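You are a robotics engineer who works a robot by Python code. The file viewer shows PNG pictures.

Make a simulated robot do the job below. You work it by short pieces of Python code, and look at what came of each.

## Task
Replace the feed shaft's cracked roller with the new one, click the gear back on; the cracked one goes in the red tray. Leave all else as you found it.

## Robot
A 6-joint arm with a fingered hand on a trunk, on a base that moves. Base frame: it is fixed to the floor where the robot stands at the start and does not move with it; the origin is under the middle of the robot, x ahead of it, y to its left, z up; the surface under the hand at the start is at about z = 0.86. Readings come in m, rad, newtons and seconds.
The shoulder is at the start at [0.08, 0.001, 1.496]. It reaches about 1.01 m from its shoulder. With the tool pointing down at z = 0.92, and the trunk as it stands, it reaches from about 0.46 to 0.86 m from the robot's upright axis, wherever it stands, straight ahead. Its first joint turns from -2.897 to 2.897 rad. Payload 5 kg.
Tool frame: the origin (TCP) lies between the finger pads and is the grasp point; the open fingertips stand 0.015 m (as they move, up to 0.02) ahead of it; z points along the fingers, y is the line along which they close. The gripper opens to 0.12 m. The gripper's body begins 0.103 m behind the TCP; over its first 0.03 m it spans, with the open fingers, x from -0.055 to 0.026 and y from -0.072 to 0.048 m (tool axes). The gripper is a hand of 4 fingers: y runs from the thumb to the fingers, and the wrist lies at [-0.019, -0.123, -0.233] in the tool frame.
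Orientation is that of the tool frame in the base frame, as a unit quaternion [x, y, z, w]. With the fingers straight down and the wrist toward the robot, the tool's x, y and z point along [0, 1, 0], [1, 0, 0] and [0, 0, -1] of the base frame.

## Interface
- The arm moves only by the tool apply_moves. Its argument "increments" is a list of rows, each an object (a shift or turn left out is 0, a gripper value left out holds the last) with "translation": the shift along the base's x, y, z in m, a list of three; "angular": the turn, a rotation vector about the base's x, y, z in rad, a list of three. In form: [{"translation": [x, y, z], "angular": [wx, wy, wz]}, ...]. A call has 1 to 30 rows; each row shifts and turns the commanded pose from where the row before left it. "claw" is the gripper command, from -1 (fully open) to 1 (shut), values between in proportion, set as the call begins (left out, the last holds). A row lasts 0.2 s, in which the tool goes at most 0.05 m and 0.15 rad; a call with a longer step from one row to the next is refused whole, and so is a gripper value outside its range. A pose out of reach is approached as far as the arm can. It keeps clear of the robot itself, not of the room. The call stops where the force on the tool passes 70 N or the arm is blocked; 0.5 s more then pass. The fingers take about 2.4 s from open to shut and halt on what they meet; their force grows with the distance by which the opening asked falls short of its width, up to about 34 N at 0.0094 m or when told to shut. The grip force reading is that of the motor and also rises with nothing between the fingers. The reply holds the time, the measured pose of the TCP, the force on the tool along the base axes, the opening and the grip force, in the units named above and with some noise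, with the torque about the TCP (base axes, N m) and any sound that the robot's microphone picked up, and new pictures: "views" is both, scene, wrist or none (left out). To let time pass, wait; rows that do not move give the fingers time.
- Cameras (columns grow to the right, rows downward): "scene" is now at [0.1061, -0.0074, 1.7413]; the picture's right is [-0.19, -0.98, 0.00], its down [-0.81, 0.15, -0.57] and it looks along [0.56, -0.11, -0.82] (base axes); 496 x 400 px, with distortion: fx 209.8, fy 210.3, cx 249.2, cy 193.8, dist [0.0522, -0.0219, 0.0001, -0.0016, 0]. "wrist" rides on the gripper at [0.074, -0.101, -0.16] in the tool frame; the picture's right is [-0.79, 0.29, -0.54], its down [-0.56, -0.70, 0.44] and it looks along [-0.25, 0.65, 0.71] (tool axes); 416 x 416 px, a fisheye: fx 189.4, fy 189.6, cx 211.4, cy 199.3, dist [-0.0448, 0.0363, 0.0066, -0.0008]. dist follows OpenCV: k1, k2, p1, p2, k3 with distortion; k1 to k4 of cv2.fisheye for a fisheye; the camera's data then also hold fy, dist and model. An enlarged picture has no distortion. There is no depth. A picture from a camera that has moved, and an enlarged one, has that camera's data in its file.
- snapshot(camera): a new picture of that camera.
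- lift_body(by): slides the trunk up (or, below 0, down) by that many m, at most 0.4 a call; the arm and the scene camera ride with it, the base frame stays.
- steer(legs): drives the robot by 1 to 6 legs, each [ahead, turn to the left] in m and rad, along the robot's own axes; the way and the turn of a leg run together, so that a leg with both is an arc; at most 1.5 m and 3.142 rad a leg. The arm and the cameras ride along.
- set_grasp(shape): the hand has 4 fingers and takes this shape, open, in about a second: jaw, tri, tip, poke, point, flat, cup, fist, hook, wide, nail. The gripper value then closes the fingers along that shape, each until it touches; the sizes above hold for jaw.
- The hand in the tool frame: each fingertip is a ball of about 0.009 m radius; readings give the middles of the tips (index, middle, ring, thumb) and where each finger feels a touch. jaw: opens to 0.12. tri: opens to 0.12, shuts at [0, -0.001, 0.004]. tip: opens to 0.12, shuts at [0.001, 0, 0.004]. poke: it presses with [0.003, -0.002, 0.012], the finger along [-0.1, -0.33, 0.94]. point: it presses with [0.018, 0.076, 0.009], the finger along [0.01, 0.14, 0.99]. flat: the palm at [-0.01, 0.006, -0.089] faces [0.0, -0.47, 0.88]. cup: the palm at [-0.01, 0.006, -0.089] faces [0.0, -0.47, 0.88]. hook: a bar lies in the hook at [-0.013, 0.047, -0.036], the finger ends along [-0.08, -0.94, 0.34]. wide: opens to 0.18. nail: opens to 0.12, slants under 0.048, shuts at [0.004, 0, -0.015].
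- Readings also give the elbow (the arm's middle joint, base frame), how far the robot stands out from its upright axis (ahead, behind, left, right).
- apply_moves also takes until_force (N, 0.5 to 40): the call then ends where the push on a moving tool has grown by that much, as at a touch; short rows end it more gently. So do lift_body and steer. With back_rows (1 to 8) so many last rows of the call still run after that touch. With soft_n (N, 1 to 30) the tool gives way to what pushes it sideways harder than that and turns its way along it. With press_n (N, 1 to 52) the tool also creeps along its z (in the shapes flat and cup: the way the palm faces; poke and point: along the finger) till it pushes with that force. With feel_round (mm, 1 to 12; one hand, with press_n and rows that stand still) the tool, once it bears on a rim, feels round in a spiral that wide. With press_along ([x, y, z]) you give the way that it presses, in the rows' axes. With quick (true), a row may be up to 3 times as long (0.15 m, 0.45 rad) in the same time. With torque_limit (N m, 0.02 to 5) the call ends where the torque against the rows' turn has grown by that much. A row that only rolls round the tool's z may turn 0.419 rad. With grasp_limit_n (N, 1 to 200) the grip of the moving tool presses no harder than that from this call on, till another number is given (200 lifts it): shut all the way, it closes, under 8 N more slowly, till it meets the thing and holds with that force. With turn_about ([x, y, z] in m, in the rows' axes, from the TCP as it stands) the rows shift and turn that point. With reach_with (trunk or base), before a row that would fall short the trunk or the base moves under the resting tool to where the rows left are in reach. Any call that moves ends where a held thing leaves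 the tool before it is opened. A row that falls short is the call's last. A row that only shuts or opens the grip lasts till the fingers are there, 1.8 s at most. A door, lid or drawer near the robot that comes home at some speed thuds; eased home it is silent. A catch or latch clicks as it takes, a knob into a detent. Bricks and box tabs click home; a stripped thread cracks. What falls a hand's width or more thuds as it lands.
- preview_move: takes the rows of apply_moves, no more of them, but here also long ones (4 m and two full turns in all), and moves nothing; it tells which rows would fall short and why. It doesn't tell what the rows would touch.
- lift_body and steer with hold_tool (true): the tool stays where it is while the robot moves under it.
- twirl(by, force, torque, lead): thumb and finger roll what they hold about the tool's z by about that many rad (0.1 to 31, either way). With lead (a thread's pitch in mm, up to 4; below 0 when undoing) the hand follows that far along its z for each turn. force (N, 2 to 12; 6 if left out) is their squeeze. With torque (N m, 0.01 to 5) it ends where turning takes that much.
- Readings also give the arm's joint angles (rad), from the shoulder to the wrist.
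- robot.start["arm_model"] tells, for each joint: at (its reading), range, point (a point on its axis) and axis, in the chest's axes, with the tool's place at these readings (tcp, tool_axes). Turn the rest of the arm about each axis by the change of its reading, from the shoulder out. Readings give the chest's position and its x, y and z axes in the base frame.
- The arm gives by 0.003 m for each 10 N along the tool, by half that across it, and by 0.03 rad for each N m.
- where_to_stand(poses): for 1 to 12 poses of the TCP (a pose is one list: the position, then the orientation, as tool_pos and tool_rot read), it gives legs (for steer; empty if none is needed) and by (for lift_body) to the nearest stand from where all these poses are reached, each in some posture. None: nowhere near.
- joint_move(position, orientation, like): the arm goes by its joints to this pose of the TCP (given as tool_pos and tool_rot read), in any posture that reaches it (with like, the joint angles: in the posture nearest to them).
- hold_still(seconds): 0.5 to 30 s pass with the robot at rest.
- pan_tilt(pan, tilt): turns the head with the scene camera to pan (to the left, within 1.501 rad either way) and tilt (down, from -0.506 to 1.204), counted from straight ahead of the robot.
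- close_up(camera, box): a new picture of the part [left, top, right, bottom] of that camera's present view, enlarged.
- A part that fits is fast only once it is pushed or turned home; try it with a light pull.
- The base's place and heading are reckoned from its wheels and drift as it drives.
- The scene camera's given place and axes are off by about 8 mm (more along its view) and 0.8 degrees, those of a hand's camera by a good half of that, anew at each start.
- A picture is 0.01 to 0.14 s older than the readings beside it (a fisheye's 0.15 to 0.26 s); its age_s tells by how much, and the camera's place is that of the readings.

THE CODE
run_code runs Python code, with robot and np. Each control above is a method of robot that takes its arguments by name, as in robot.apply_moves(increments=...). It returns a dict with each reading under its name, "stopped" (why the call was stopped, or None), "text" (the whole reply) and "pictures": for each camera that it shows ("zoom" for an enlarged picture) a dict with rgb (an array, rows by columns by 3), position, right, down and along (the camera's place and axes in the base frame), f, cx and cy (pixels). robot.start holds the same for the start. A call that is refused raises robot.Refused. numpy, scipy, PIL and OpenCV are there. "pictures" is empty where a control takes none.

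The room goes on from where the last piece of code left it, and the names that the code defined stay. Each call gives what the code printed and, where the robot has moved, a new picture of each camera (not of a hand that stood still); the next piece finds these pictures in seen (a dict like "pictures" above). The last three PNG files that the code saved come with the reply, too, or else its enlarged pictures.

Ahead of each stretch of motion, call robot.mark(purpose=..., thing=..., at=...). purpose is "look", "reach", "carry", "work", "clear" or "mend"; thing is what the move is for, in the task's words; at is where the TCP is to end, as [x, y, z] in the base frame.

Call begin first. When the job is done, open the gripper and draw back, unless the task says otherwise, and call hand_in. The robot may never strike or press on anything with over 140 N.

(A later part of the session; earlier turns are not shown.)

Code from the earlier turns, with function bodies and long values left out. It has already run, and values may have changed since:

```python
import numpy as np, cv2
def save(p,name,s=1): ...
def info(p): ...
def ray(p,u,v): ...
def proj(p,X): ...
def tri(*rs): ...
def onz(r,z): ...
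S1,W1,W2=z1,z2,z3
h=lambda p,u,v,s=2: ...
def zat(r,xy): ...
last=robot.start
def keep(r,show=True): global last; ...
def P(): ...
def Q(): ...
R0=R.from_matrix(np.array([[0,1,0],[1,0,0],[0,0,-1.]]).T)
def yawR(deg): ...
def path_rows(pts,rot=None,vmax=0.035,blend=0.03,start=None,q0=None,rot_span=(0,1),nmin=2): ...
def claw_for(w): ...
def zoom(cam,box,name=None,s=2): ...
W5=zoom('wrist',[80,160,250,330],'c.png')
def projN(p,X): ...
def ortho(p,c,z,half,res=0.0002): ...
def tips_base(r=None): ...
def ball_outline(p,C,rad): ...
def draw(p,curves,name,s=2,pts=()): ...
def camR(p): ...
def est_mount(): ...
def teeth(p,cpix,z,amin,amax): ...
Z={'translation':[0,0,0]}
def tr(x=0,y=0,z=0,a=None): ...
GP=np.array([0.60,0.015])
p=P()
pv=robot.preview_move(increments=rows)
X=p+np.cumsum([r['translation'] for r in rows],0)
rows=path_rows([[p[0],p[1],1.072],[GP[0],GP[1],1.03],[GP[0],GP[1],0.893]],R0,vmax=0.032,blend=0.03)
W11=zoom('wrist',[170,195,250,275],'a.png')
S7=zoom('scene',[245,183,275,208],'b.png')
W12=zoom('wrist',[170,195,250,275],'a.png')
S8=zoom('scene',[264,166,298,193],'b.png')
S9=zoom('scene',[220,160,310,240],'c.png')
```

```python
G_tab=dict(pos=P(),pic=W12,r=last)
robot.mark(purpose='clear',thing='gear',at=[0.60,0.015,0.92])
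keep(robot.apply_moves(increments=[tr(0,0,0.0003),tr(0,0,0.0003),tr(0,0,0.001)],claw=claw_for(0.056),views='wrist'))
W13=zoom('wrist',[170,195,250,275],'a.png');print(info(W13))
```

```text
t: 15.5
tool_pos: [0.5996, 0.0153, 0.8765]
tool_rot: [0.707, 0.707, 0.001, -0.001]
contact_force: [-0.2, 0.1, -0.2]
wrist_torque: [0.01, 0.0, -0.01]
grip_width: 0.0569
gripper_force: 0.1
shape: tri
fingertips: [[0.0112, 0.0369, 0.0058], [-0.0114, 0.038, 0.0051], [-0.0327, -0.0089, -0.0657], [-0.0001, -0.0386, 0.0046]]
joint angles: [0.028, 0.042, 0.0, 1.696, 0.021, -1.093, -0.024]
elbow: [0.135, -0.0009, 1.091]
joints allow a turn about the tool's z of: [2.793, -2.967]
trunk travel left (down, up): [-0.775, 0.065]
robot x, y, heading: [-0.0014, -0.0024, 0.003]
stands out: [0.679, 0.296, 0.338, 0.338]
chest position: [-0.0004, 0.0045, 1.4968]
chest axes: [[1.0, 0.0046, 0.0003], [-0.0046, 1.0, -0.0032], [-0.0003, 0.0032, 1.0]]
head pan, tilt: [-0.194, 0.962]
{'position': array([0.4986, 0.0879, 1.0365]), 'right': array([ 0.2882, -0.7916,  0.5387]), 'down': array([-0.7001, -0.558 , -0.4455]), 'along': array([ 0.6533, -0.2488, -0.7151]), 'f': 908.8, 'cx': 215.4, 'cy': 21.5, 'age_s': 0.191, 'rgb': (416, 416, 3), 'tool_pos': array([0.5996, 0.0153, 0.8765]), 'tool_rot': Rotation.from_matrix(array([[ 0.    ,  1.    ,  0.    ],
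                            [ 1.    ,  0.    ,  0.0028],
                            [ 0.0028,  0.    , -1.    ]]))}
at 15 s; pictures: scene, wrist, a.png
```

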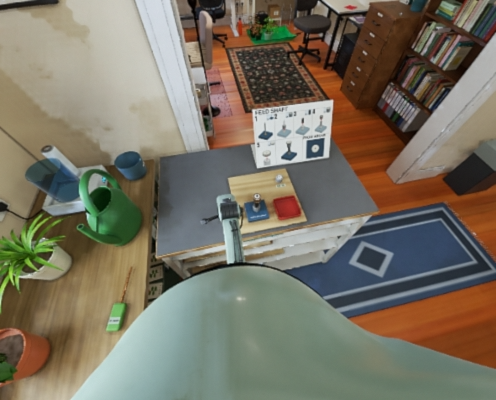

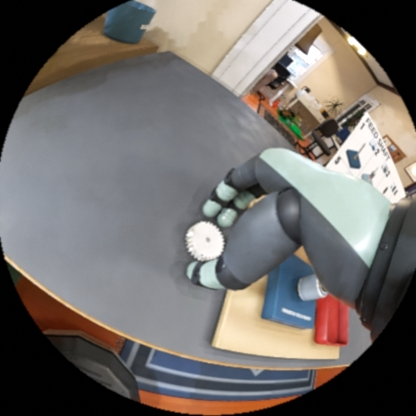

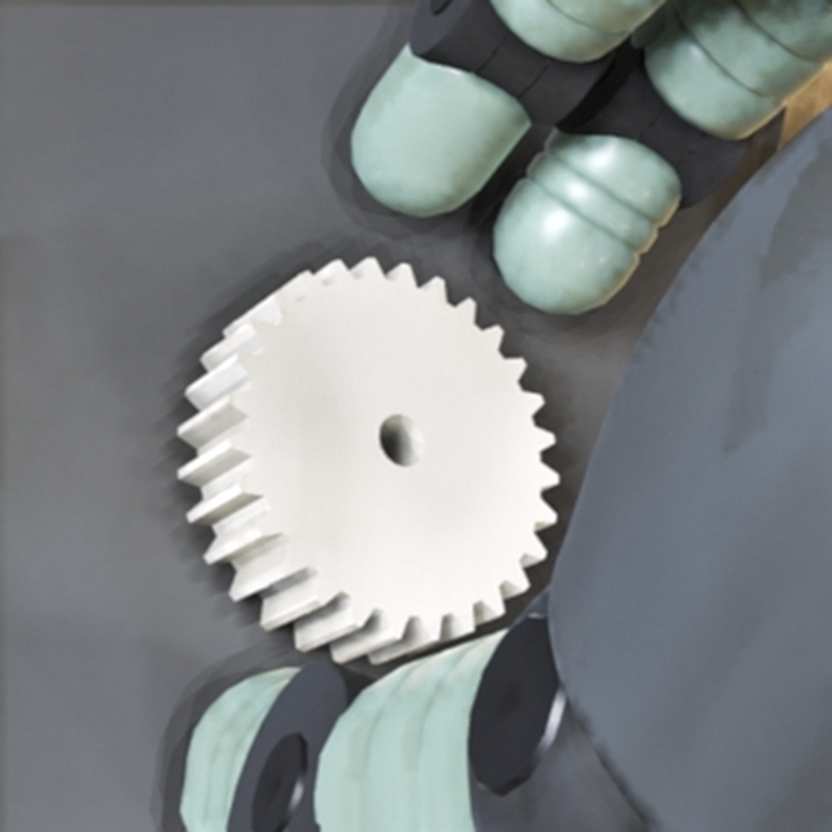

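```python
robot.mark(purpose='reach',thing='cracked roller',at=[0.5898,-0.1321,1.001])
p=P()
rows=path_rows([[p[0],p[1],1.03],[0.5898,-0.1321,1.085],[0.5898,-0.1321,1.05]],R0,vmax=0.04,blend=0.05)
X=p+np.cumsum([r['translation'] for r in rows],0); print(X)
keep(robot.apply_moves(increments=rows,views='both'))
W14=zoom('wrist',[165,210,235,280],'a.png');print(info(W14))
```

```text
[[ 0.5996  0.0153  0.8828]
 [ 0.5996  0.0153  0.9002]
 [ 0.5996  0.0153  0.9265]
 [ 0.5996  0.0153  0.9594]
 [ 0.5995  0.0138  0.9967]
 [ 0.5983 -0.0044  1.0311]
 [ 0.596  -0.0387  1.0502]
 [ 0.5937 -0.0737  1.0632]
 [ 0.5916 -0.1048  1.0738]
 [ 0.5899 -0.13    1.0732]
 [ 0.5898 -0.1321  1.0563]
 [ 0.5898 -0.1321  1.05  ]]
t: 18.3
tool_pos: [0.5883, -0.1318, 1.0494]
tool_rot: [0.707, 0.707, 0.001, -0.001]
contact_force: [-0.7, -0.1, 0.2]
wrist_torque: [-0.05, -0.02, 0.04]
grip_width: 0.0569
gripper_force: 0.2
shape: tri
fingertips: [[0.0112, 0.0369, 0.0058], [-0.0114, 0.038, 0.0051], [-0.0327, -0.0089, -0.0657], [-0.0001, -0.0386, 0.0046]]
joint angles: [0.391, 0.213, 0.0, 2.011, 0.234, -1.614, -0.3]
elbow: [0.1964, -0.0465, 1.1071]
joints allow a turn about the tool's z of: [1.571, -1.047]
trunk travel left (down, up): [-0.775, 0.065]
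robot x, y, heading: [-0.0014, -0.0024, 0.003]
stands out: [0.668, 0.296, 0.338, 0.338]
chest position: [0.0003, 0.004, 1.4955]
chest axes: [[1.0, 0.0052, 0.0002], [-0.0052, 1.0, -0.0027], [-0.0003, 0.0027, 1.0]]
head pan, tilt: [-0.194, 0.962]
{'position': array([ 0.4888, -0.0596,  1.21  ]), 'right': array([ 0.2896, -0.7913,  0.5386]), 'down': array([-0.7006, -0.5585, -0.444 ]), 'along': array([ 0.6521, -0.2487, -0.7161]), 'f': 1009.3, 'cx': 275.8, 'cy': -57.0, 'age_s': 0.182, 'rgb': (416, 416, 3), 'tool_pos': array([ 0.5883, -0.1318,  1.0494]), 'tool_rot': Rotation.from_matrix(array([[ 0.    ,  1.    ,  0.    ],
                            [ 1.    ,  0.    ,  0.0028],
                            [ 0.0028,  0.    , -1.    ]]))}
at 18 s; pictures: scene, wrist, a.png
```

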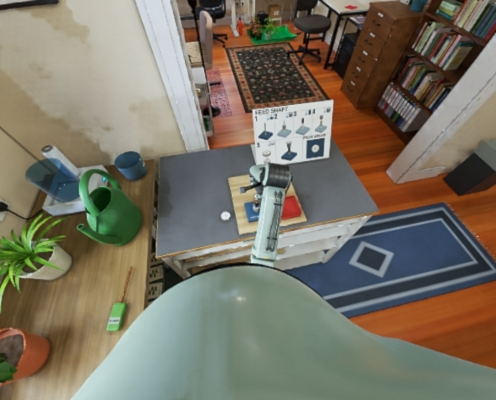

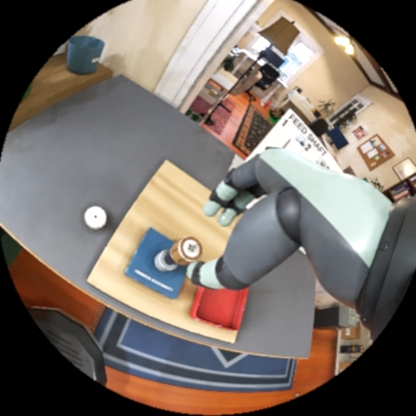

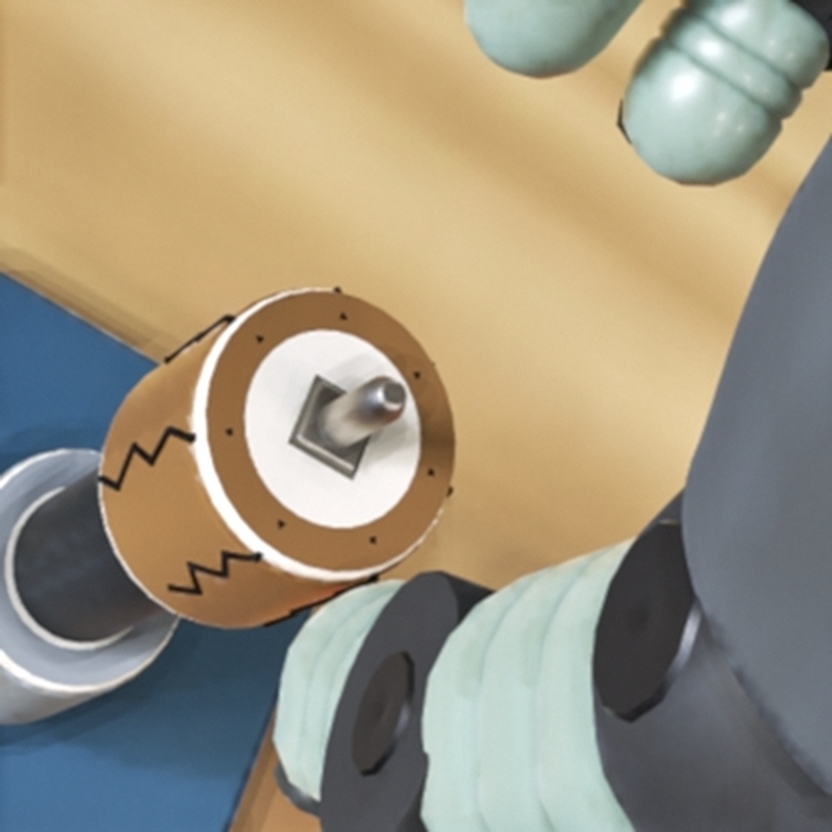

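```python
W15=zoom('wrist',[176,231,210,265]);
W16=zoom('wrist',[70,190,122,242])
c=np.array([0.5892,-0.1318])
print(onz(h(W14,333,428),1.006), onz(h(W14,392,395),1.018))
nr=onz(h(W2,479,301),0.897); print(nr, onz(h(S8,452,315),0.897+0.012))
A=ortho(W15,onz(h(W14,333,428),1.006),1.006,0.02,0.00006)
B=ortho(W2,nr,0.897,0.02,0.00006)
C=ortho(S8,onz(h(S8,452,315),0.909),0.909,0.02,0.00006)
D=ortho(S7,onz(h(S7,409,413),1.018),1.018,0.02,0.00006)
save(np.vstack([np.hstack([A,B]),np.hstack([D,C])]),'b.png')
```

```text
[ 0.5876 -0.131   1.006 ] [ 0.5886 -0.1316  1.018 ]
[ 0.7517 -0.289   0.897 ] [ 0.7529 -0.2921  0.909 ]
at 18 s; pictures: b.png
```

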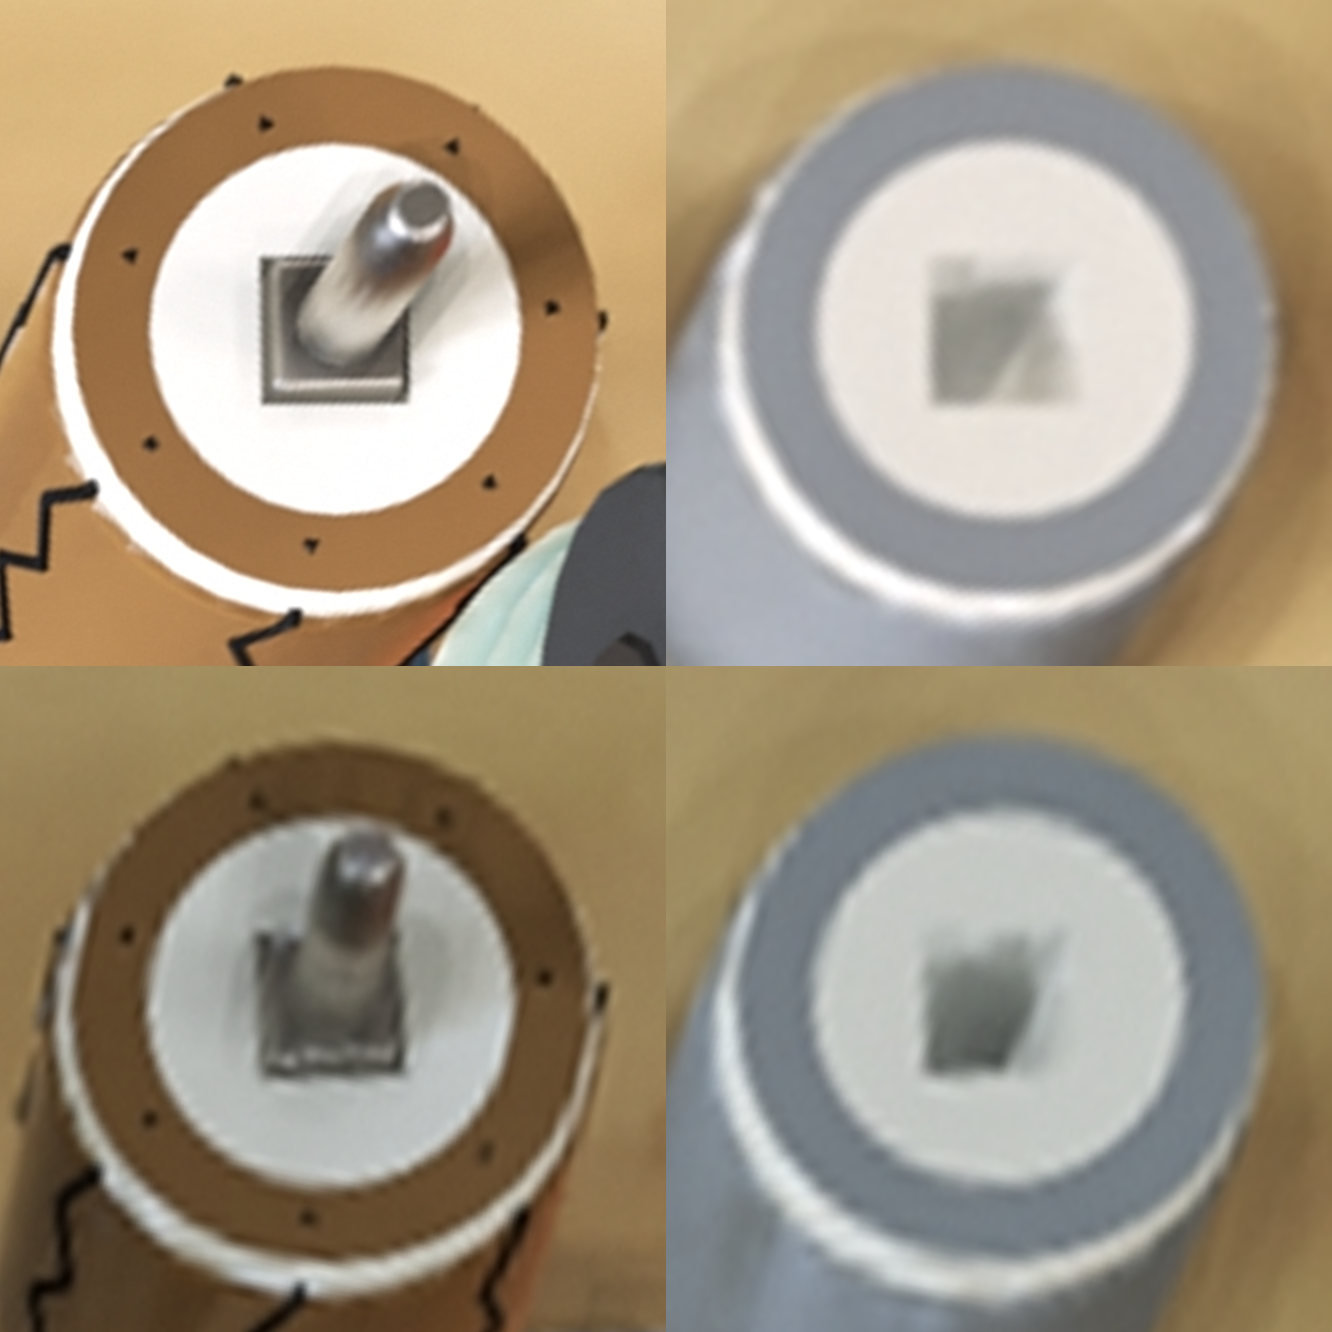

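```python
keep(robot.apply_moves(increments=path_rows([[0.5890,-0.1320,1.001]],None,vmax=0.016),claw=claw_for(0.046),views='wrist'))
W17=zoom('wrist',[170,195,250,275],'a.png');print(info(W17))
print(onz(h(W17,429,417),1.006))
```

```text
t: 19.5
tool_pos: [0.5912, -0.1325, 1.0019]
tool_rot: [0.707, 0.707, 0.0, -0.001]
contact_force: [0.0, -0.2, -0.2]
wrist_torque: [-0.01, 0.0, 0.0]
grip_width: 0.0458
gripper_force: 0.1
shape: tri
fingertips: [[0.0118, 0.0324, 0.0051], [-0.0109, 0.0315, 0.0054], [-0.0327, -0.0089, -0.0657], [0.0, -0.0332, 0.0032]]
joint angles: [0.389, 0.162, 0.0, 1.925, 0.232, -1.484, -0.33]
elbow: [0.1763, -0.0391, 1.1018]
joints allow a turn about the tool's z of: [1.745, -1.396]
trunk travel left (down, up): [-0.775, 0.065]
robot x, y, heading: [-0.0014, -0.0024, 0.003]
stands out: [0.666, 0.296, 0.338, 0.338]
chest position: [0.0003, 0.004, 1.4955]
chest axes: [[1.0, 0.0052, 0.0003], [-0.0052, 1.0, -0.0027], [-0.0003, 0.0027, 1.0]]
head pan, tilt: [-0.194, 0.962]
{'position': array([ 0.4903, -0.0598,  1.1627]), 'right': array([ 0.2892, -0.7914,  0.5385]), 'down': array([-0.7014, -0.5581, -0.4434]), 'along': array([ 0.6515, -0.2495, -0.7164]), 'f': 908.8, 'cx': 215.4, 'cy': 21.5, 'age_s': 0.17, 'rgb': (416, 416, 3), 'tool_pos': array([ 0.5912, -0.1325,  1.0019]), 'tool_rot': Rotation.from_matrix(array([[ 0.    ,  1.    , -0.0014],
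                            [ 1.    ,  0.    ,  0.0014],
                            [ 0.0014, -0.0014, -1.    ]]))}
[ 0.5886 -0.1302  1.006 ]
at 20 s; pictures: scene, wrist, a.png
```

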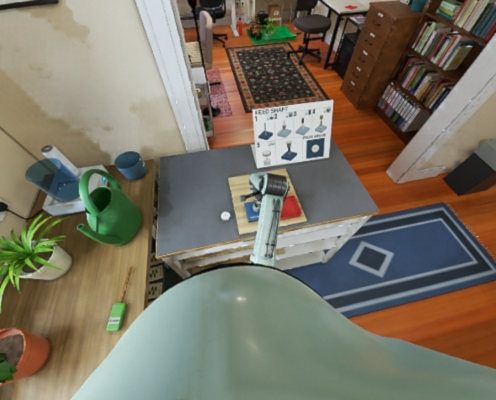

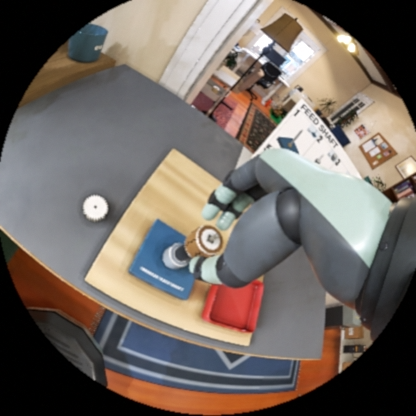

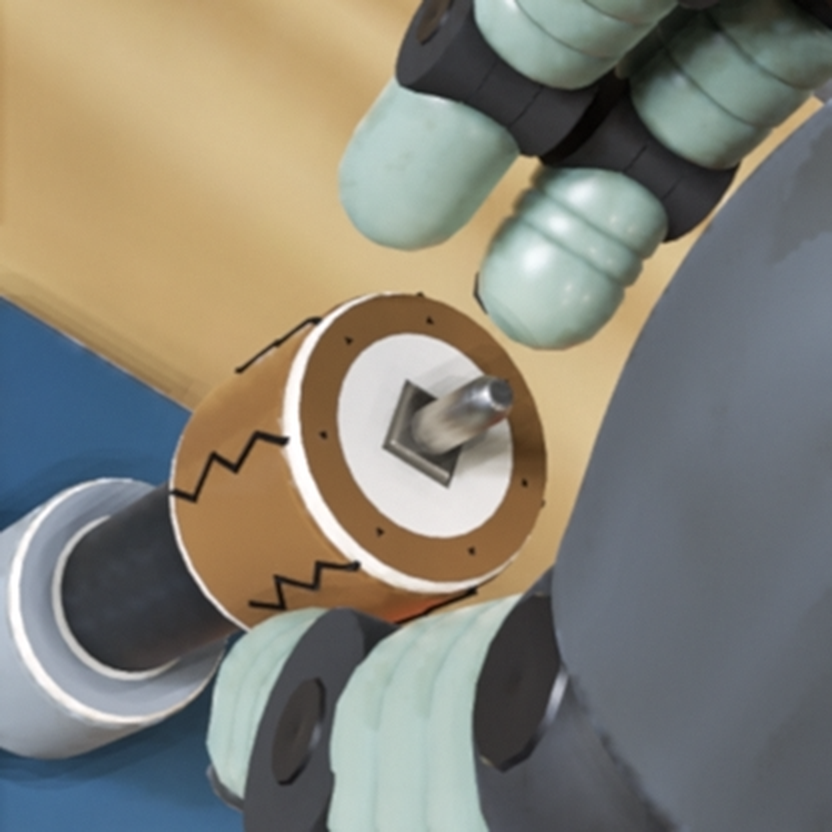

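```python
keep(robot.apply_moves(increments=[tr(-0.0015,0,0),Z,Z,Z,Z],claw=1,grasp_limit_n=12,views='wrist'))
W18=zoom('wrist',[170,195,250,275],'a.png');print(info(W18))
```

```text
t: 21.0
tool_pos: [0.5897, -0.1308, 1.0011]
tool_rot: [0.707, 0.707, 0.001, -0.001]
contact_force: [-0.3, 0.2, -0.5]
mean force: [0.16, -0.12, 0.21]
wrist_torque: [0.02, 0.0, -0.01]
grip_width: 0.0255
gripper_force: 12.0
shape: tri
fingertips: [[0.011, 0.0199, 0.0047], [-0.0103, 0.0202, 0.0049], [-0.033, -0.0081, -0.07], [0.0004, -0.0248, 0.0027]]
touch: [[0.0078, 0.0145, 0.0057], [-0.008, 0.0152, 0.0048], -, [-0.0003, -0.0158, 0.0029]]
joint angles: [0.389, 0.159, 0.0, 1.929, 0.232, -1.482, -0.33]
elbow: [0.1747, -0.0369, 1.0988]
joints allow a turn about the tool's z of: [1.745, -1.396]
trunk travel left (down, up): [-0.775, 0.065]
robot x, y, heading: [-0.0014, -0.0023, 0.003]
stands out: [0.657, 0.296, 0.338, 0.338]
chest position: [0.0003, 0.004, 1.4955]
chest axes: [[1.0, 0.0052, 0.0002], [-0.0052, 1.0, -0.0027], [-0.0003, 0.0027, 1.0]]
head pan, tilt: [-0.194, 0.962]
{'position': array([ 0.4882, -0.0593,  1.1612]), 'right': array([ 0.2884, -0.7914,  0.5391]), 'down': array([-0.7015, -0.5578, -0.4436]), 'along': array([ 0.6517, -0.2503, -0.7161]), 'f': 908.8, 'cx': 215.4, 'cy': 21.5, 'age_s': 0.159, 'rgb': (416, 416, 3), 'tool_pos': array([ 0.5897, -0.1308,  1.0011]), 'tool_rot': Rotation.from_matrix(array([[ 0.    ,  1.    ,  0.    ],
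                            [ 1.    ,  0.    ,  0.0028],
                            [ 0.0028,  0.    , -1.    ]]))}
at 21 s; pictures: scene, wrist, a.png
```

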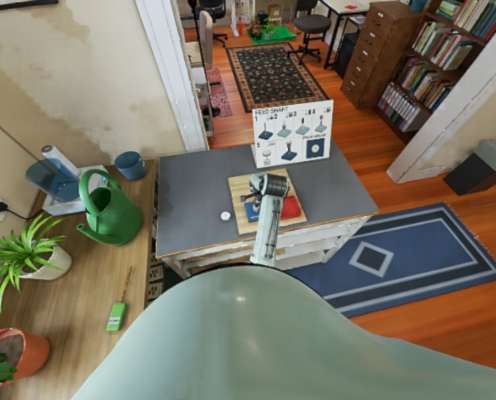

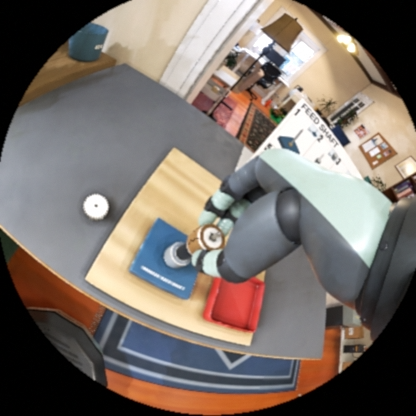

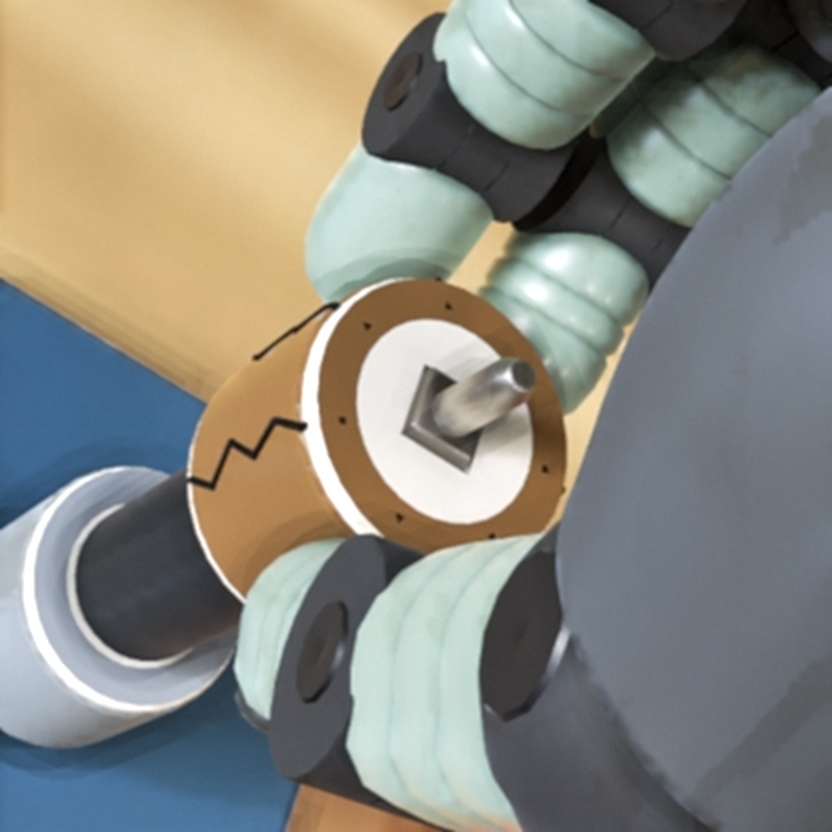

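```python
R_on=dict(pos=P(),pic=W18,r=last)
robot.mark(purpose='work',thing='cracked roller',at=(P()+[0,0,0.05]).tolist())
keep(robot.apply_moves(increments=[tr(0,0,0.002),tr(0,0,0.003)]+[tr(0,0,0.005)]*9,until_force=12,views='both'))
W19=zoom('wrist',[160,200,240,280],'a.png');print(info(W19))
```

```text
t: 23.8
tool_pos: [0.5882, -0.1315, 1.0524]
tool_rot: [0.707, 0.707, 0.0, 0.0]
contact_force: [-0.1, 0.1, -0.6]
wrist_torque: [0.0, 0.01, -0.02]
grip_width: 0.0249
gripper_force: 12.7
shape: tri
fingertips: [[0.011, 0.0199, 0.0047], [-0.0103, 0.0202, 0.0049], [-0.0329, -0.0051, -0.0767], [0.0, -0.0237, 0.0031]]
touch: [[0.0076, 0.0149, 0.0055], [-0.0065, 0.0148, 0.0047], -, [-0.0002, -0.0161, 0.0039]]
joint angles: [0.389, 0.215, 0.0, 2.018, 0.232, -1.623, -0.298]
elbow: [0.1952, -0.0448, 1.1055]
joints allow a turn about the tool's z of: [1.571, -1.047]
trunk travel left (down, up): [-0.775, 0.065]
robot x, y, heading: [-0.0014, -0.0023, 0.003]
stands out: [0.656, 0.296, 0.338, 0.338]
chest position: [0.0003, 0.0039, 1.4955]
chest axes: [[1.0, 0.0052, 0.0003], [-0.0052, 1.0, -0.0026], [-0.0003, 0.0026, 1.0]]
head pan, tilt: [-0.194, 0.962]
{'position': array([ 0.4867, -0.0595,  1.2129]), 'right': array([ 0.288 , -0.7909,  0.54  ]), 'down': array([-0.6996, -0.5589, -0.4452]), 'along': array([ 0.6539, -0.2496, -0.7142]), 'f': 890.6, 'cx': 268.7, 'cy': -3.8, 'age_s': 0.187, 'rgb': (416, 416, 3), 'tool_pos': array([ 0.5882, -0.1315,  1.0524]), 'tool_rot': Rotation.from_matrix(array([[ 0.,  1.,  0.],
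                            [ 1.,  0.,  0.],
                            [ 0.,  0., -1.]]))}
at 24 s; pictures: scene, wrist, a.png
```

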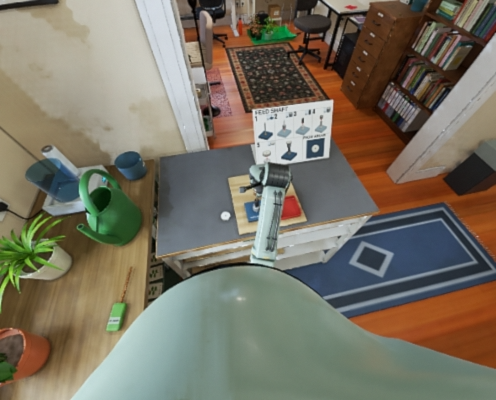

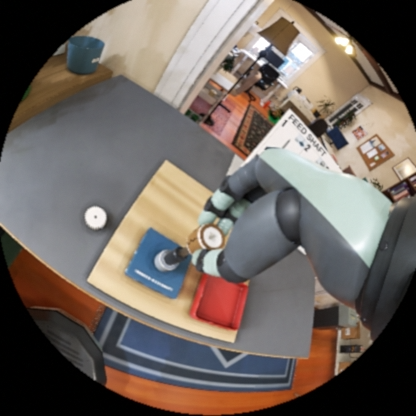

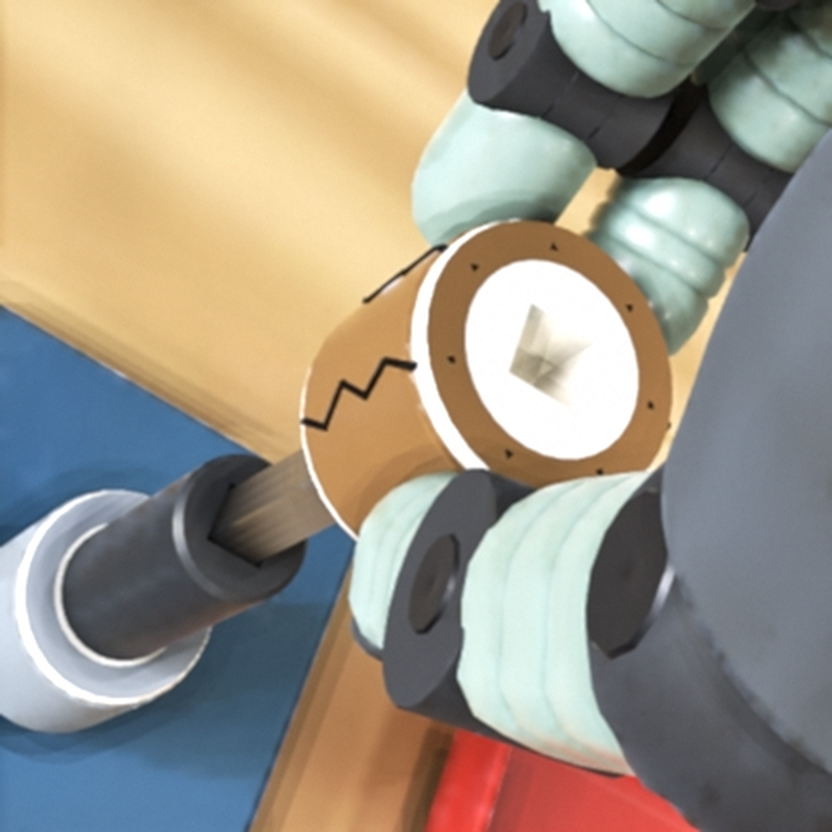

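```python
R_up=dict(pos=P(),pic=W19,r=last)
robot.mark(purpose='carry',thing='cracked roller',at=[0.580,-0.276,0.893])
p=P()
rows=path_rows([[p[0],p[1],1.072],[0.580,-0.276,1.04],[0.580,-0.276,0.912]],R0,vmax=0.036,blend=0.035)
X=p+np.cumsum([r['translation'] for r in rows],0); print(X)
print(robot.preview_move(increments=rows)['text'])
keep(robot.apply_moves(increments=rows,views='both'))
W20=zoom('wrist',[140,170,280,310],'a.png');print(info(W20))
```

```text
[[ 0.5882 -0.1315  1.0579]
 [ 0.5877 -0.1396  1.0676]
 [ 0.5865 -0.1622  1.0652]
 [ 0.5849 -0.1902  1.059 ]
 [ 0.5831 -0.2218  1.052 ]
 [ 0.5812 -0.2549  1.043 ]
 [ 0.5801 -0.2749  1.0165]
 [ 0.58   -0.276   0.9841]
 [ 0.58   -0.276   0.9555]
 [ 0.58   -0.276   0.9326]
 [ 0.58   -0.276   0.9175]
 [ 0.58   -0.276   0.912 ]]
every row is in reach
fingertips at the last pose, as now bent (base frame): [[0.6, -0.266, 0.907], [0.6, -0.288, 0.908], [0.576, -0.31, 0.989], [0.557, -0.277, 0.909]]
t: 26.8
tool_pos: [0.5805, -0.2769, 0.9117]
tool_rot: [0.706, 0.708, 0.001, -0.001]
contact_force: [-0.3, 0.3, 0.2]
wrist_torque: [0.01, 0.01, 0.0]
grip_width: 0.0233
gripper_force: 12.1
shape: tri
fingertips: [[0.0116, 0.0203, 0.0048], [-0.0103, 0.0202, 0.0049], [-0.0329, -0.0051, -0.0767], [0.0013, -0.0237, 0.0042]]
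touch: [[0.0075, 0.0149, 0.0049], [-0.0065, 0.0147, 0.0053], -, [-0.0004, -0.0157, 0.0034]]
joint angles: [0.677, 0.26, 0.0, 1.515, 0.407, -1.271, -0.691]
elbow: [0.189, -0.086, 1.1136]
joints allow a turn about the tool's z of: [2.967, -1.571]
trunk travel left (down, up): [-0.775, 0.065]
robot x, y, heading: [-0.0014, -0.0022, 0.003]
stands out: [0.647, 0.296, 0.338, 0.355]
chest position: [-0.0013, 0.0034, 1.4958]
chest axes: [[1.0, 0.006, 0.0003], [-0.006, 1.0, -0.002], [-0.0004, 0.002, 1.0]]
head pan, tilt: [-0.194, 0.962]
{'position': array([ 0.4798, -0.2035,  1.0712]), 'right': array([ 0.2882, -0.7906,  0.5402]), 'down': array([-0.6998, -0.559 , -0.445 ]), 'along': array([ 0.6538, -0.2498, -0.7143]), 'f': 461.9, 'cx': 212.4, 'cy': 81.2, 'age_s': 0.165, 'rgb': (416, 416, 3), 'tool_pos': array([ 0.5805, -0.2769,  0.9117]), 'tool_rot': Rotation.from_matrix(array([[-0.0028,  1.    , -0.    ],
                            [ 1.    ,  0.0028,  0.0028],
                            [ 0.0028,  0.    , -1.    ]]))}
at 27 s; pictures: scene, wrist, a.png
```

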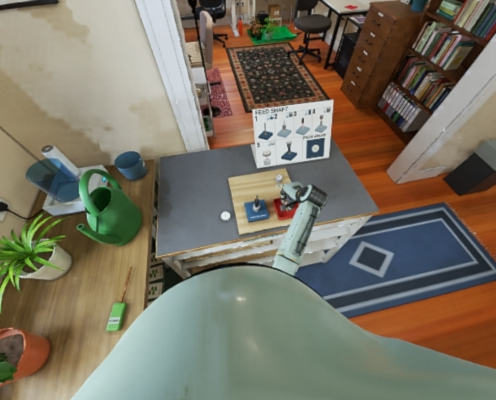

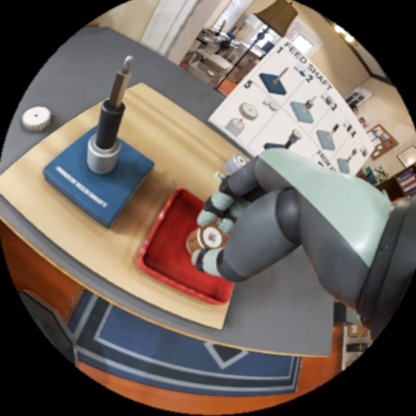

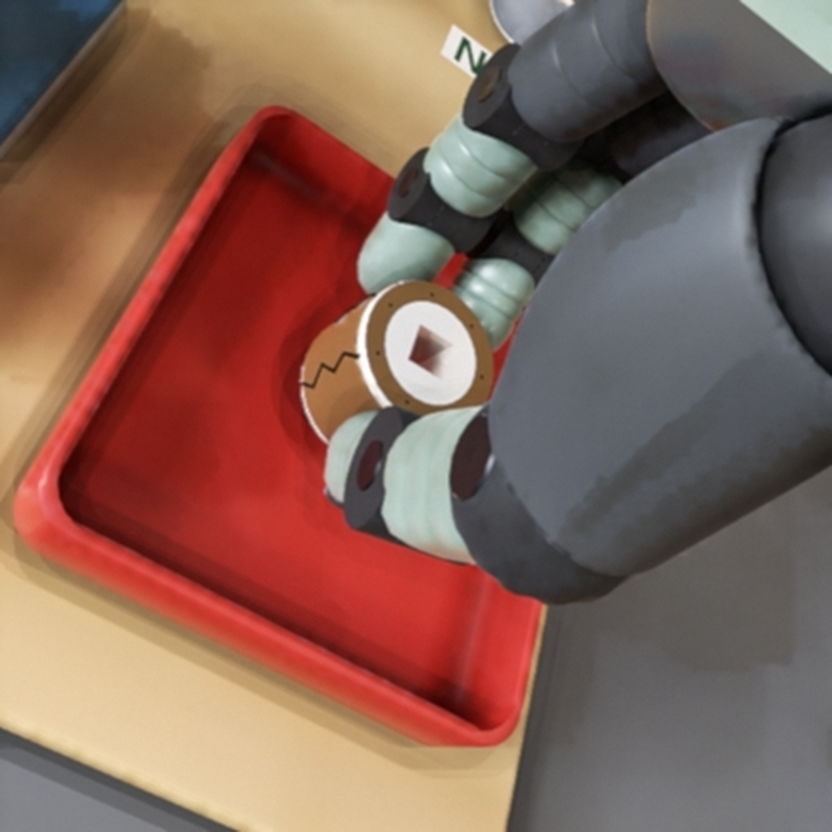

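```python
W21=zoom('wrist',[70,45,160,180],'b.png');print(info(W21))
W21b=zoom('wrist',[95,48,150,115],'c.png')
keep(robot.apply_moves(increments=[tr(0,0,-0.004)]*3+[tr(0,0,-0.002)]*9,until_force=2.5,views='both'))
W22=zoom('wrist',[170,195,250,275],'a.png');print(info(W22))
```

```text
{'position': array([ 0.4798, -0.2035,  1.0712]), 'right': array([ 0.2882, -0.7906,  0.5402]), 'down': array([-0.6998, -0.559 , -0.445 ]), 'along': array([ 0.6538, -0.2498, -0.7143]), 'f': 313.7, 'cx': 457.7, 'cy': 448.8, 'age_s': 0.165, 'rgb': (416, 416, 3), 'tool_pos': array([ 0.5805, -0.2769,  0.9117]), 'tool_rot': Rotation.from_matrix(array([[-0.0028,  1.    , -0.    ],
                            [ 1.    ,  0.0028,  0.0028],
                            [ 0.0028,  0.    , -1.    ]]))}
t: 28.2
tool_pos: [0.5816, -0.277, 0.9012]
tool_rot: [0.706, 0.708, 0.001, 0.0]
contact_force: [-0.3, 0.1, 0.3]
wrist_torque: [0.02, 0.03, 0.01]
grip_width: 0.0231
gripper_force: 12.1
shape: tri
fingertips: [[0.0116, 0.0203, 0.0048], [-0.0116, 0.0212, 0.0053], [-0.0329, -0.0051, -0.0767], [0.0013, -0.0237, 0.0042]]
touch: [[0.0073, 0.016, 0.0051], [-0.0081, 0.013, 0.0047], -, [-0.0005, -0.0162, 0.0042]]
joint angles: [0.677, 0.26, 0.0, 1.489, 0.408, -1.246, -0.702]
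elbow: [0.189, -0.086, 1.1136]
joints allow a turn about the tool's z of: [2.793, -1.571]
trunk travel left (down, up): [-0.775, 0.065]
robot x, y, heading: [-0.0014, -0.0022, 0.007]
stands out: [0.647, 0.296, 0.338, 0.357]
chest position: [0.0007, 0.0021, 1.4958]
chest axes: [[1.0, 0.0082, 0.0004], [-0.0082, 1.0, -0.0007], [-0.0004, 0.0007, 1.0]]
head pan, tilt: [-0.194, 0.962]
stopped in row 5: the force on the tool changed by as much as was asked; the commanded pose now lies on the row's line, as far along as the tool got
{'position': array([ 0.4805, -0.204 ,  1.0624]), 'right': array([ 0.2928, -0.7897,  0.5392]), 'down': array([-0.6977, -0.562 , -0.4442]), 'along': array([ 0.6538, -0.2461, -0.7155]), 'f': 908.8, 'cx': 215.4, 'cy': 21.5, 'age_s': 0.168, 'rgb': (416, 416, 3), 'tool_pos': array([ 0.5816, -0.277 ,  0.9012]), 'tool_rot': Rotation.from_matrix(array([[-0.0028,  1.    ,  0.0014],
                            [ 1.    ,  0.0028,  0.0014],
                            [ 0.0014,  0.0014, -1.    ]]))}
at 28 s; pictures: scene, wrist, b.png, c.png, a.png
```

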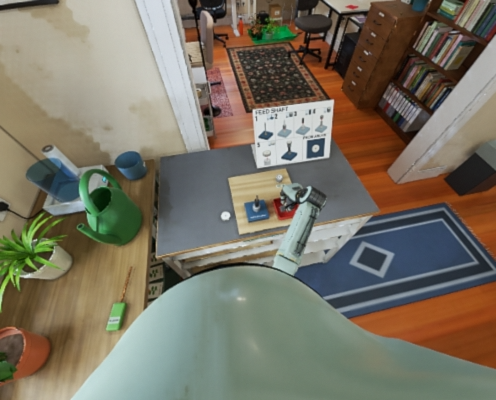

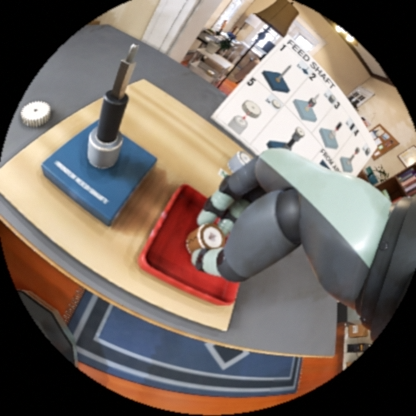

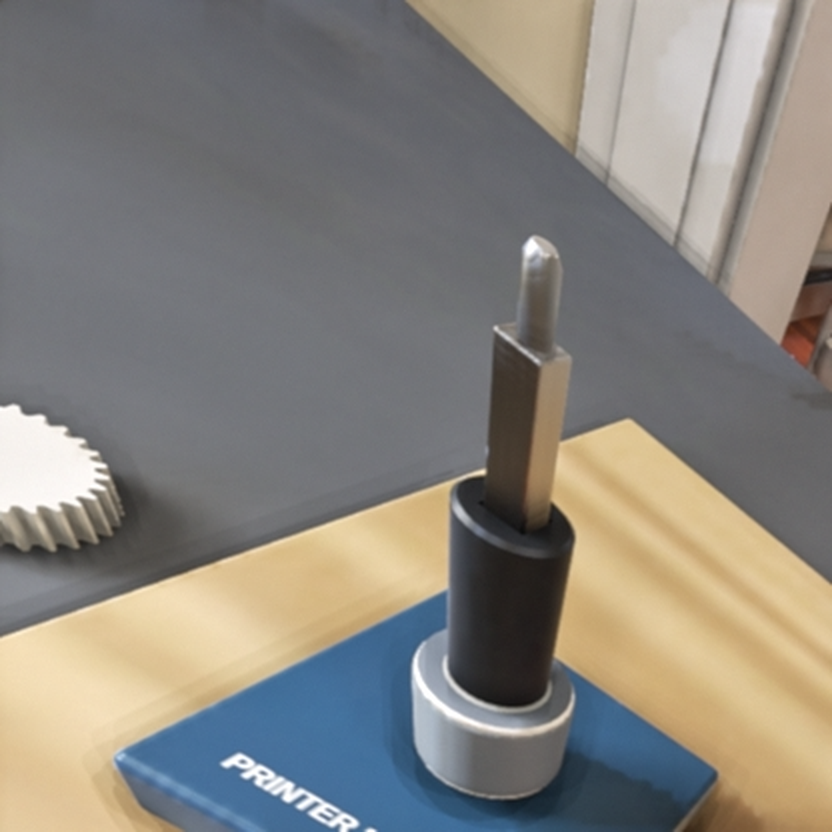

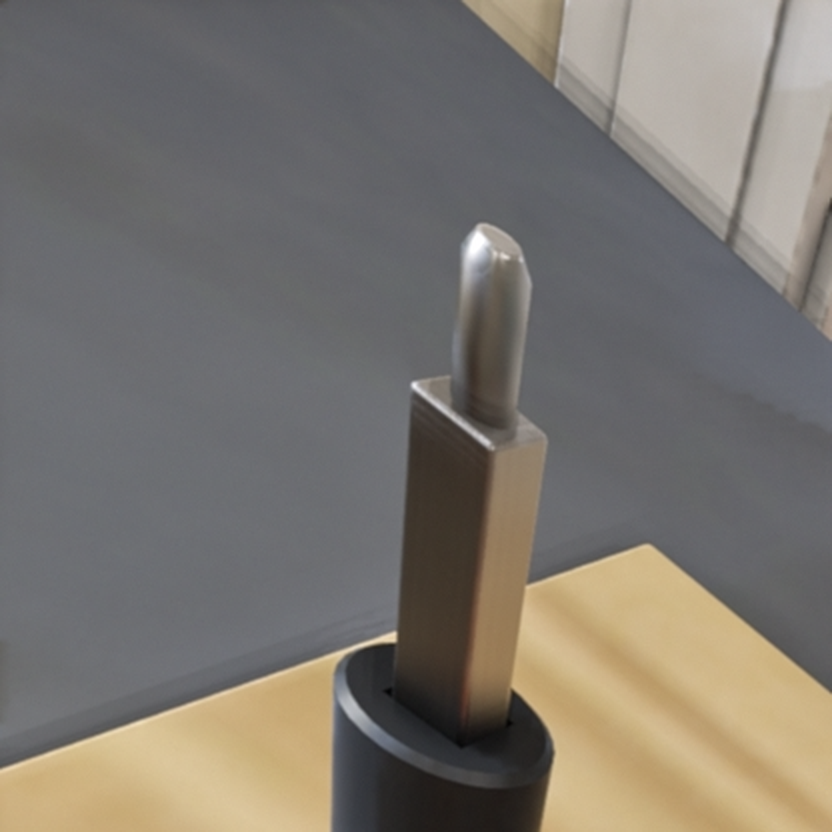

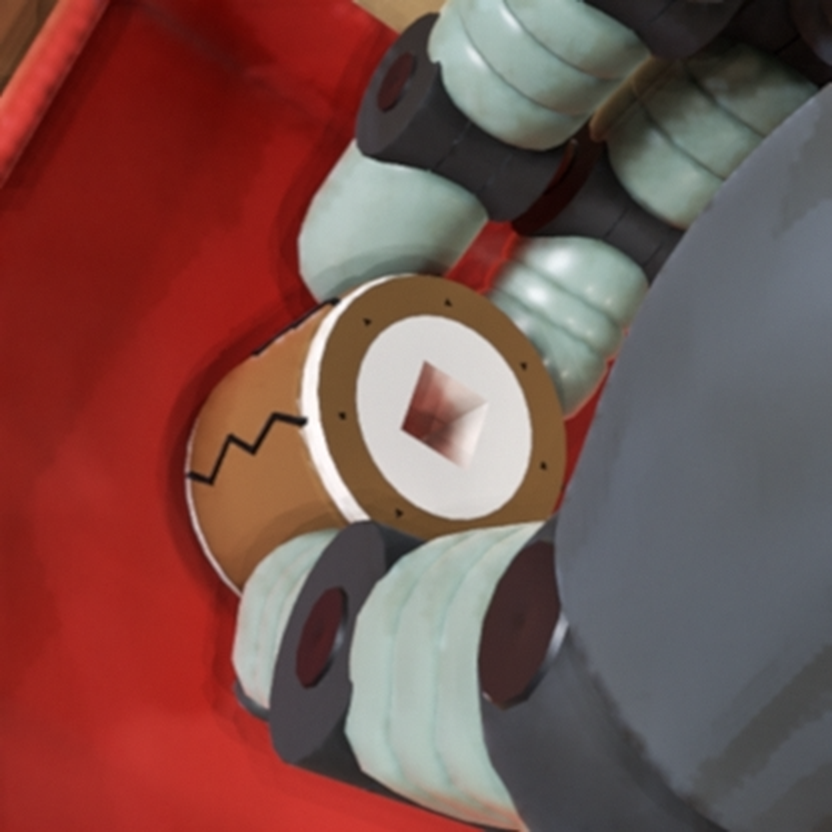

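```python
c=np.array([0.5892,-0.1315])
print('tip',zat(h(W21b,499,241),c), tri(h(W21b,499,241),h(W14,392,395)),tri(h(W21b,499,241),h(W18,521,376)))
print('shoulder',zat(h(W21b,480,411),c), tri(h(W21b,492,446),h(W18,467,468)))
print('spacer top corner',tri(h(W21b,462,745),h(W19,259,567)))
print('board FL',tri(h(W21b,648,544),h(W5,499,53)))
print('label',tri(h(W20,454,25),h(W2,295,383)),tri(h(W20,441,54),h(W2,263,445)))
print('block FR',tri(h(W21,717,775),h(W1,772,268)),'NL',tri(h(W21,116,757),h(W5,325,458)))
S10=zoom('scene',[268,180,312,222],'a.png')
```

```text
tip [ 0.5891 -0.1313  1.0196] (array([ 0.5882, -0.1314,  1.0196]), [np.float64(0.0004791073174992663), np.float64(0.00047910731749915885)]) (array([ 0.5876, -0.1317,  1.0197]), [np.float64(0.0006523484608969958), np.float64(0.0006523484608972124)])
shoulder [ 0.589  -0.1312  1.0065] (array([ 0.5832, -0.1355,  1.0071]), [np.float64(0.0009758143698938748), np.float64(0.000975814369893852)])
spacer top corner (array([ 0.5829, -0.1362,  0.9776]), [np.float64(0.0005163286600167704), np.float64(0.0005163286600166492)])
board FL (array([ 0.8154, -0.0318,  0.8733]), [np.float64(0.0007309528746097828), np.float64(0.0007309528746099424)])
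label (array([ 0.7229, -0.264 ,  0.8712]), [np.float64(4.024873350463251e-05), np.float64(4.024873350456849e-05)]) (array([ 0.7074, -0.2641,  0.8708]), [np.float64(1.3204277514312058e-05), np.float64(1.320427751419576e-05)])
block FR (array([ 0.6391, -0.1782,  0.8894]), [np.float64(0.00017517858021008994), np.float64(0.00017517858021011436)]) NL (array([ 0.5377, -0.0839,  0.8953]), [np.float64(0.0020181800785465925), np.float64(0.002018180078546658)])
at 28 s; pictures: a.png
```

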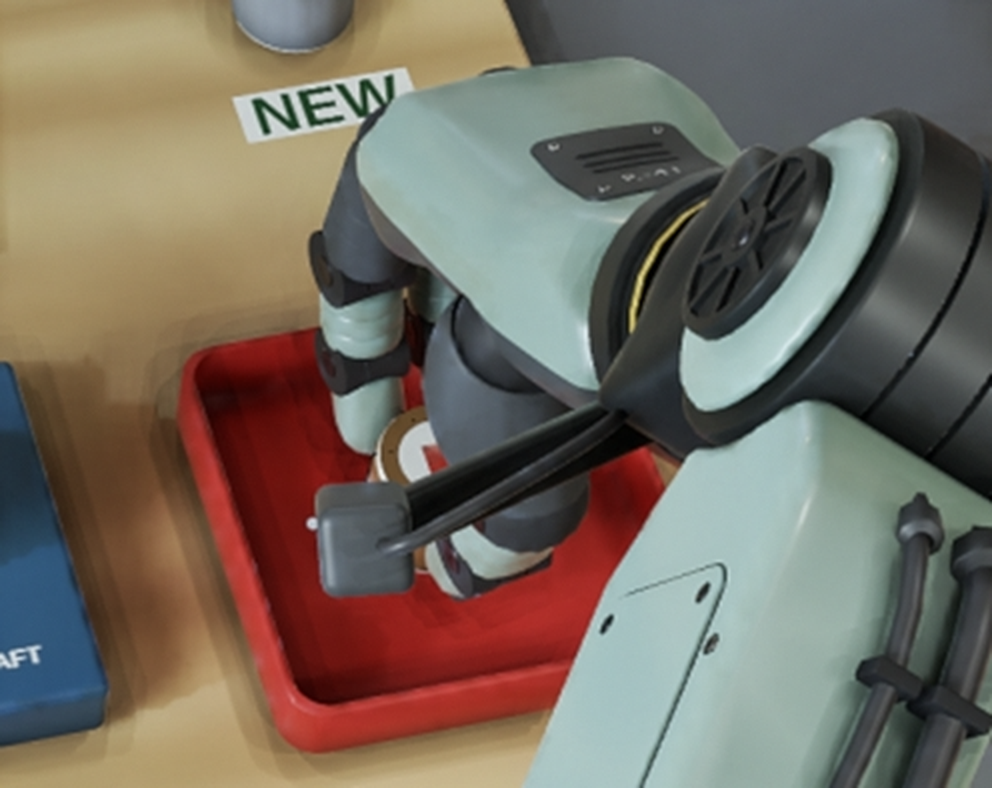

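```python
print('card bottom',onz(h(S9,416,78),0.875),onz(h(S9,900,10),0.875), 'card top',tri(ray(robot.start['pictures']['scene'],253,109),ray(robot.start['pictures']['wrist'],231,114)))
nr=onz(h(W2,479,301),0.9015); print(nr)
```

```text
card bottom [ 0.8635 -0.1983  0.875 ] [ 0.8633 -0.4814  0.875 ] card top (array([ 1.038 , -0.2068,  1.1163]), [np.float64(0.0014339048336177436), np.float64(0.001433904833617757)])
[ 0.7497 -0.2877  0.9015]
at 28 s; pictures: none, as the robot has not moved
```

```python
robot.mark(purpose='clear',thing='cracked roller',at=[0.581,-0.277,0.95])
keep(robot.apply_moves(increments=[Z,Z],claw=claw_for(0.05)),False)
print(last['grip_width'],last.get('touch'),last['t'])
robot.mark(purpose='reach',thing='new roller',at=[0.7505,-0.288,0.895])
p=P()
rows=path_rows([[p[0],p[1],0.965],[0.7500,-0.288,0.97],[0.7500,-0.288,0.935]],R0,vmax=0.036,blend=0.03)
X=p+np.cumsum([r['translation'] for r in rows],0); print(X)
print(robot.preview_move(increments=rows)['text'])
if last['grip_width']>0.044:
    keep(robot.apply_moves(increments=rows,views='both'))
    W23=zoom('wrist',[165,210,235,280],'a.png');print(info(W23))
    S11=zoom('scene',[220,160,310,240],'b.png')
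```

```text
0.051 None 29.8
[[ 0.58   -0.2761  0.9074]
 [ 0.58   -0.2761  0.9233]
 [ 0.5816 -0.2762  0.9469]
 [ 0.6024 -0.2777  0.9651]
 [ 0.6351 -0.28    0.9666]
 [ 0.6688 -0.2823  0.9676]
 [ 0.7015 -0.2846  0.9686]
 [ 0.7308 -0.2867  0.9687]
 [ 0.7494 -0.288   0.9567]
 [ 0.75   -0.288   0.9408]
 [ 0.75   -0.288   0.935 ]]
every row is in reach
fingertips at the last pose, as now bent (base frame): [[0.785, -0.278, 0.93], [0.785, -0.301, 0.931], [0.743, -0.322, 1.001], [0.716, -0.289, 0.932]]
t: 32.5
tool_pos: [0.7509, -0.2887, 0.9347]
tool_rot: [0.706, 0.708, 0.001, -0.001]
contact_force: [-0.1, -0.8, -0.4]
wrist_torque: [-0.02, 0.0, 0.01]
grip_width: 0.0511
gripper_force: 0.0
shape: tri
fingertips: [[0.0106, 0.0343, 0.0049], [-0.0114, 0.0341, 0.0034], [-0.0327, -0.008, -0.0663], [0.0, -0.0355, 0.0023]]
joint angles: [0.527, 0.702, 0.0, 0.857, 0.365, -1.014, -0.628]
elbow: [0.3332, -0.1426, 1.2085]
joints allow a turn about the tool's z of: [1.571, -0.349]
trunk travel left (down, up): [-0.775, 0.065]
robot x, y, heading: [-0.0022, -0.0011, 0.011]
stands out: [0.827, 0.296, 0.338, 0.375]
chest position: [0.0009, 0.0021, 1.4958]
chest axes: [[1.0, 0.0086, 0.0002], [-0.0086, 1.0, -0.0007], [-0.0002, 0.0007, 1.0]]
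head pan, tilt: [-0.194, 0.962]
{'position': array([ 0.6496, -0.2179,  1.0951]), 'right': array([ 0.2922, -0.7906,  0.5381]), 'down': array([-0.6989, -0.5606, -0.4441]), 'along': array([ 0.6528, -0.2463, -0.7163]), 'f': 1009.3, 'cx': 275.8, 'cy': -57.0, 'age_s': 0.171, 'rgb': (416, 416, 3), 'tool_pos': array([ 0.7509, -0.2887,  0.9347]), 'tool_rot': Rotation.from_matrix(array([[-0.0028,  1.    , -0.    ],
                            [ 1.    ,  0.0028,  0.0028],
                            [ 0.0028,  0.    , -1.    ]]))}
at 32 s; pictures: scene, wrist, a.png, b.png
```

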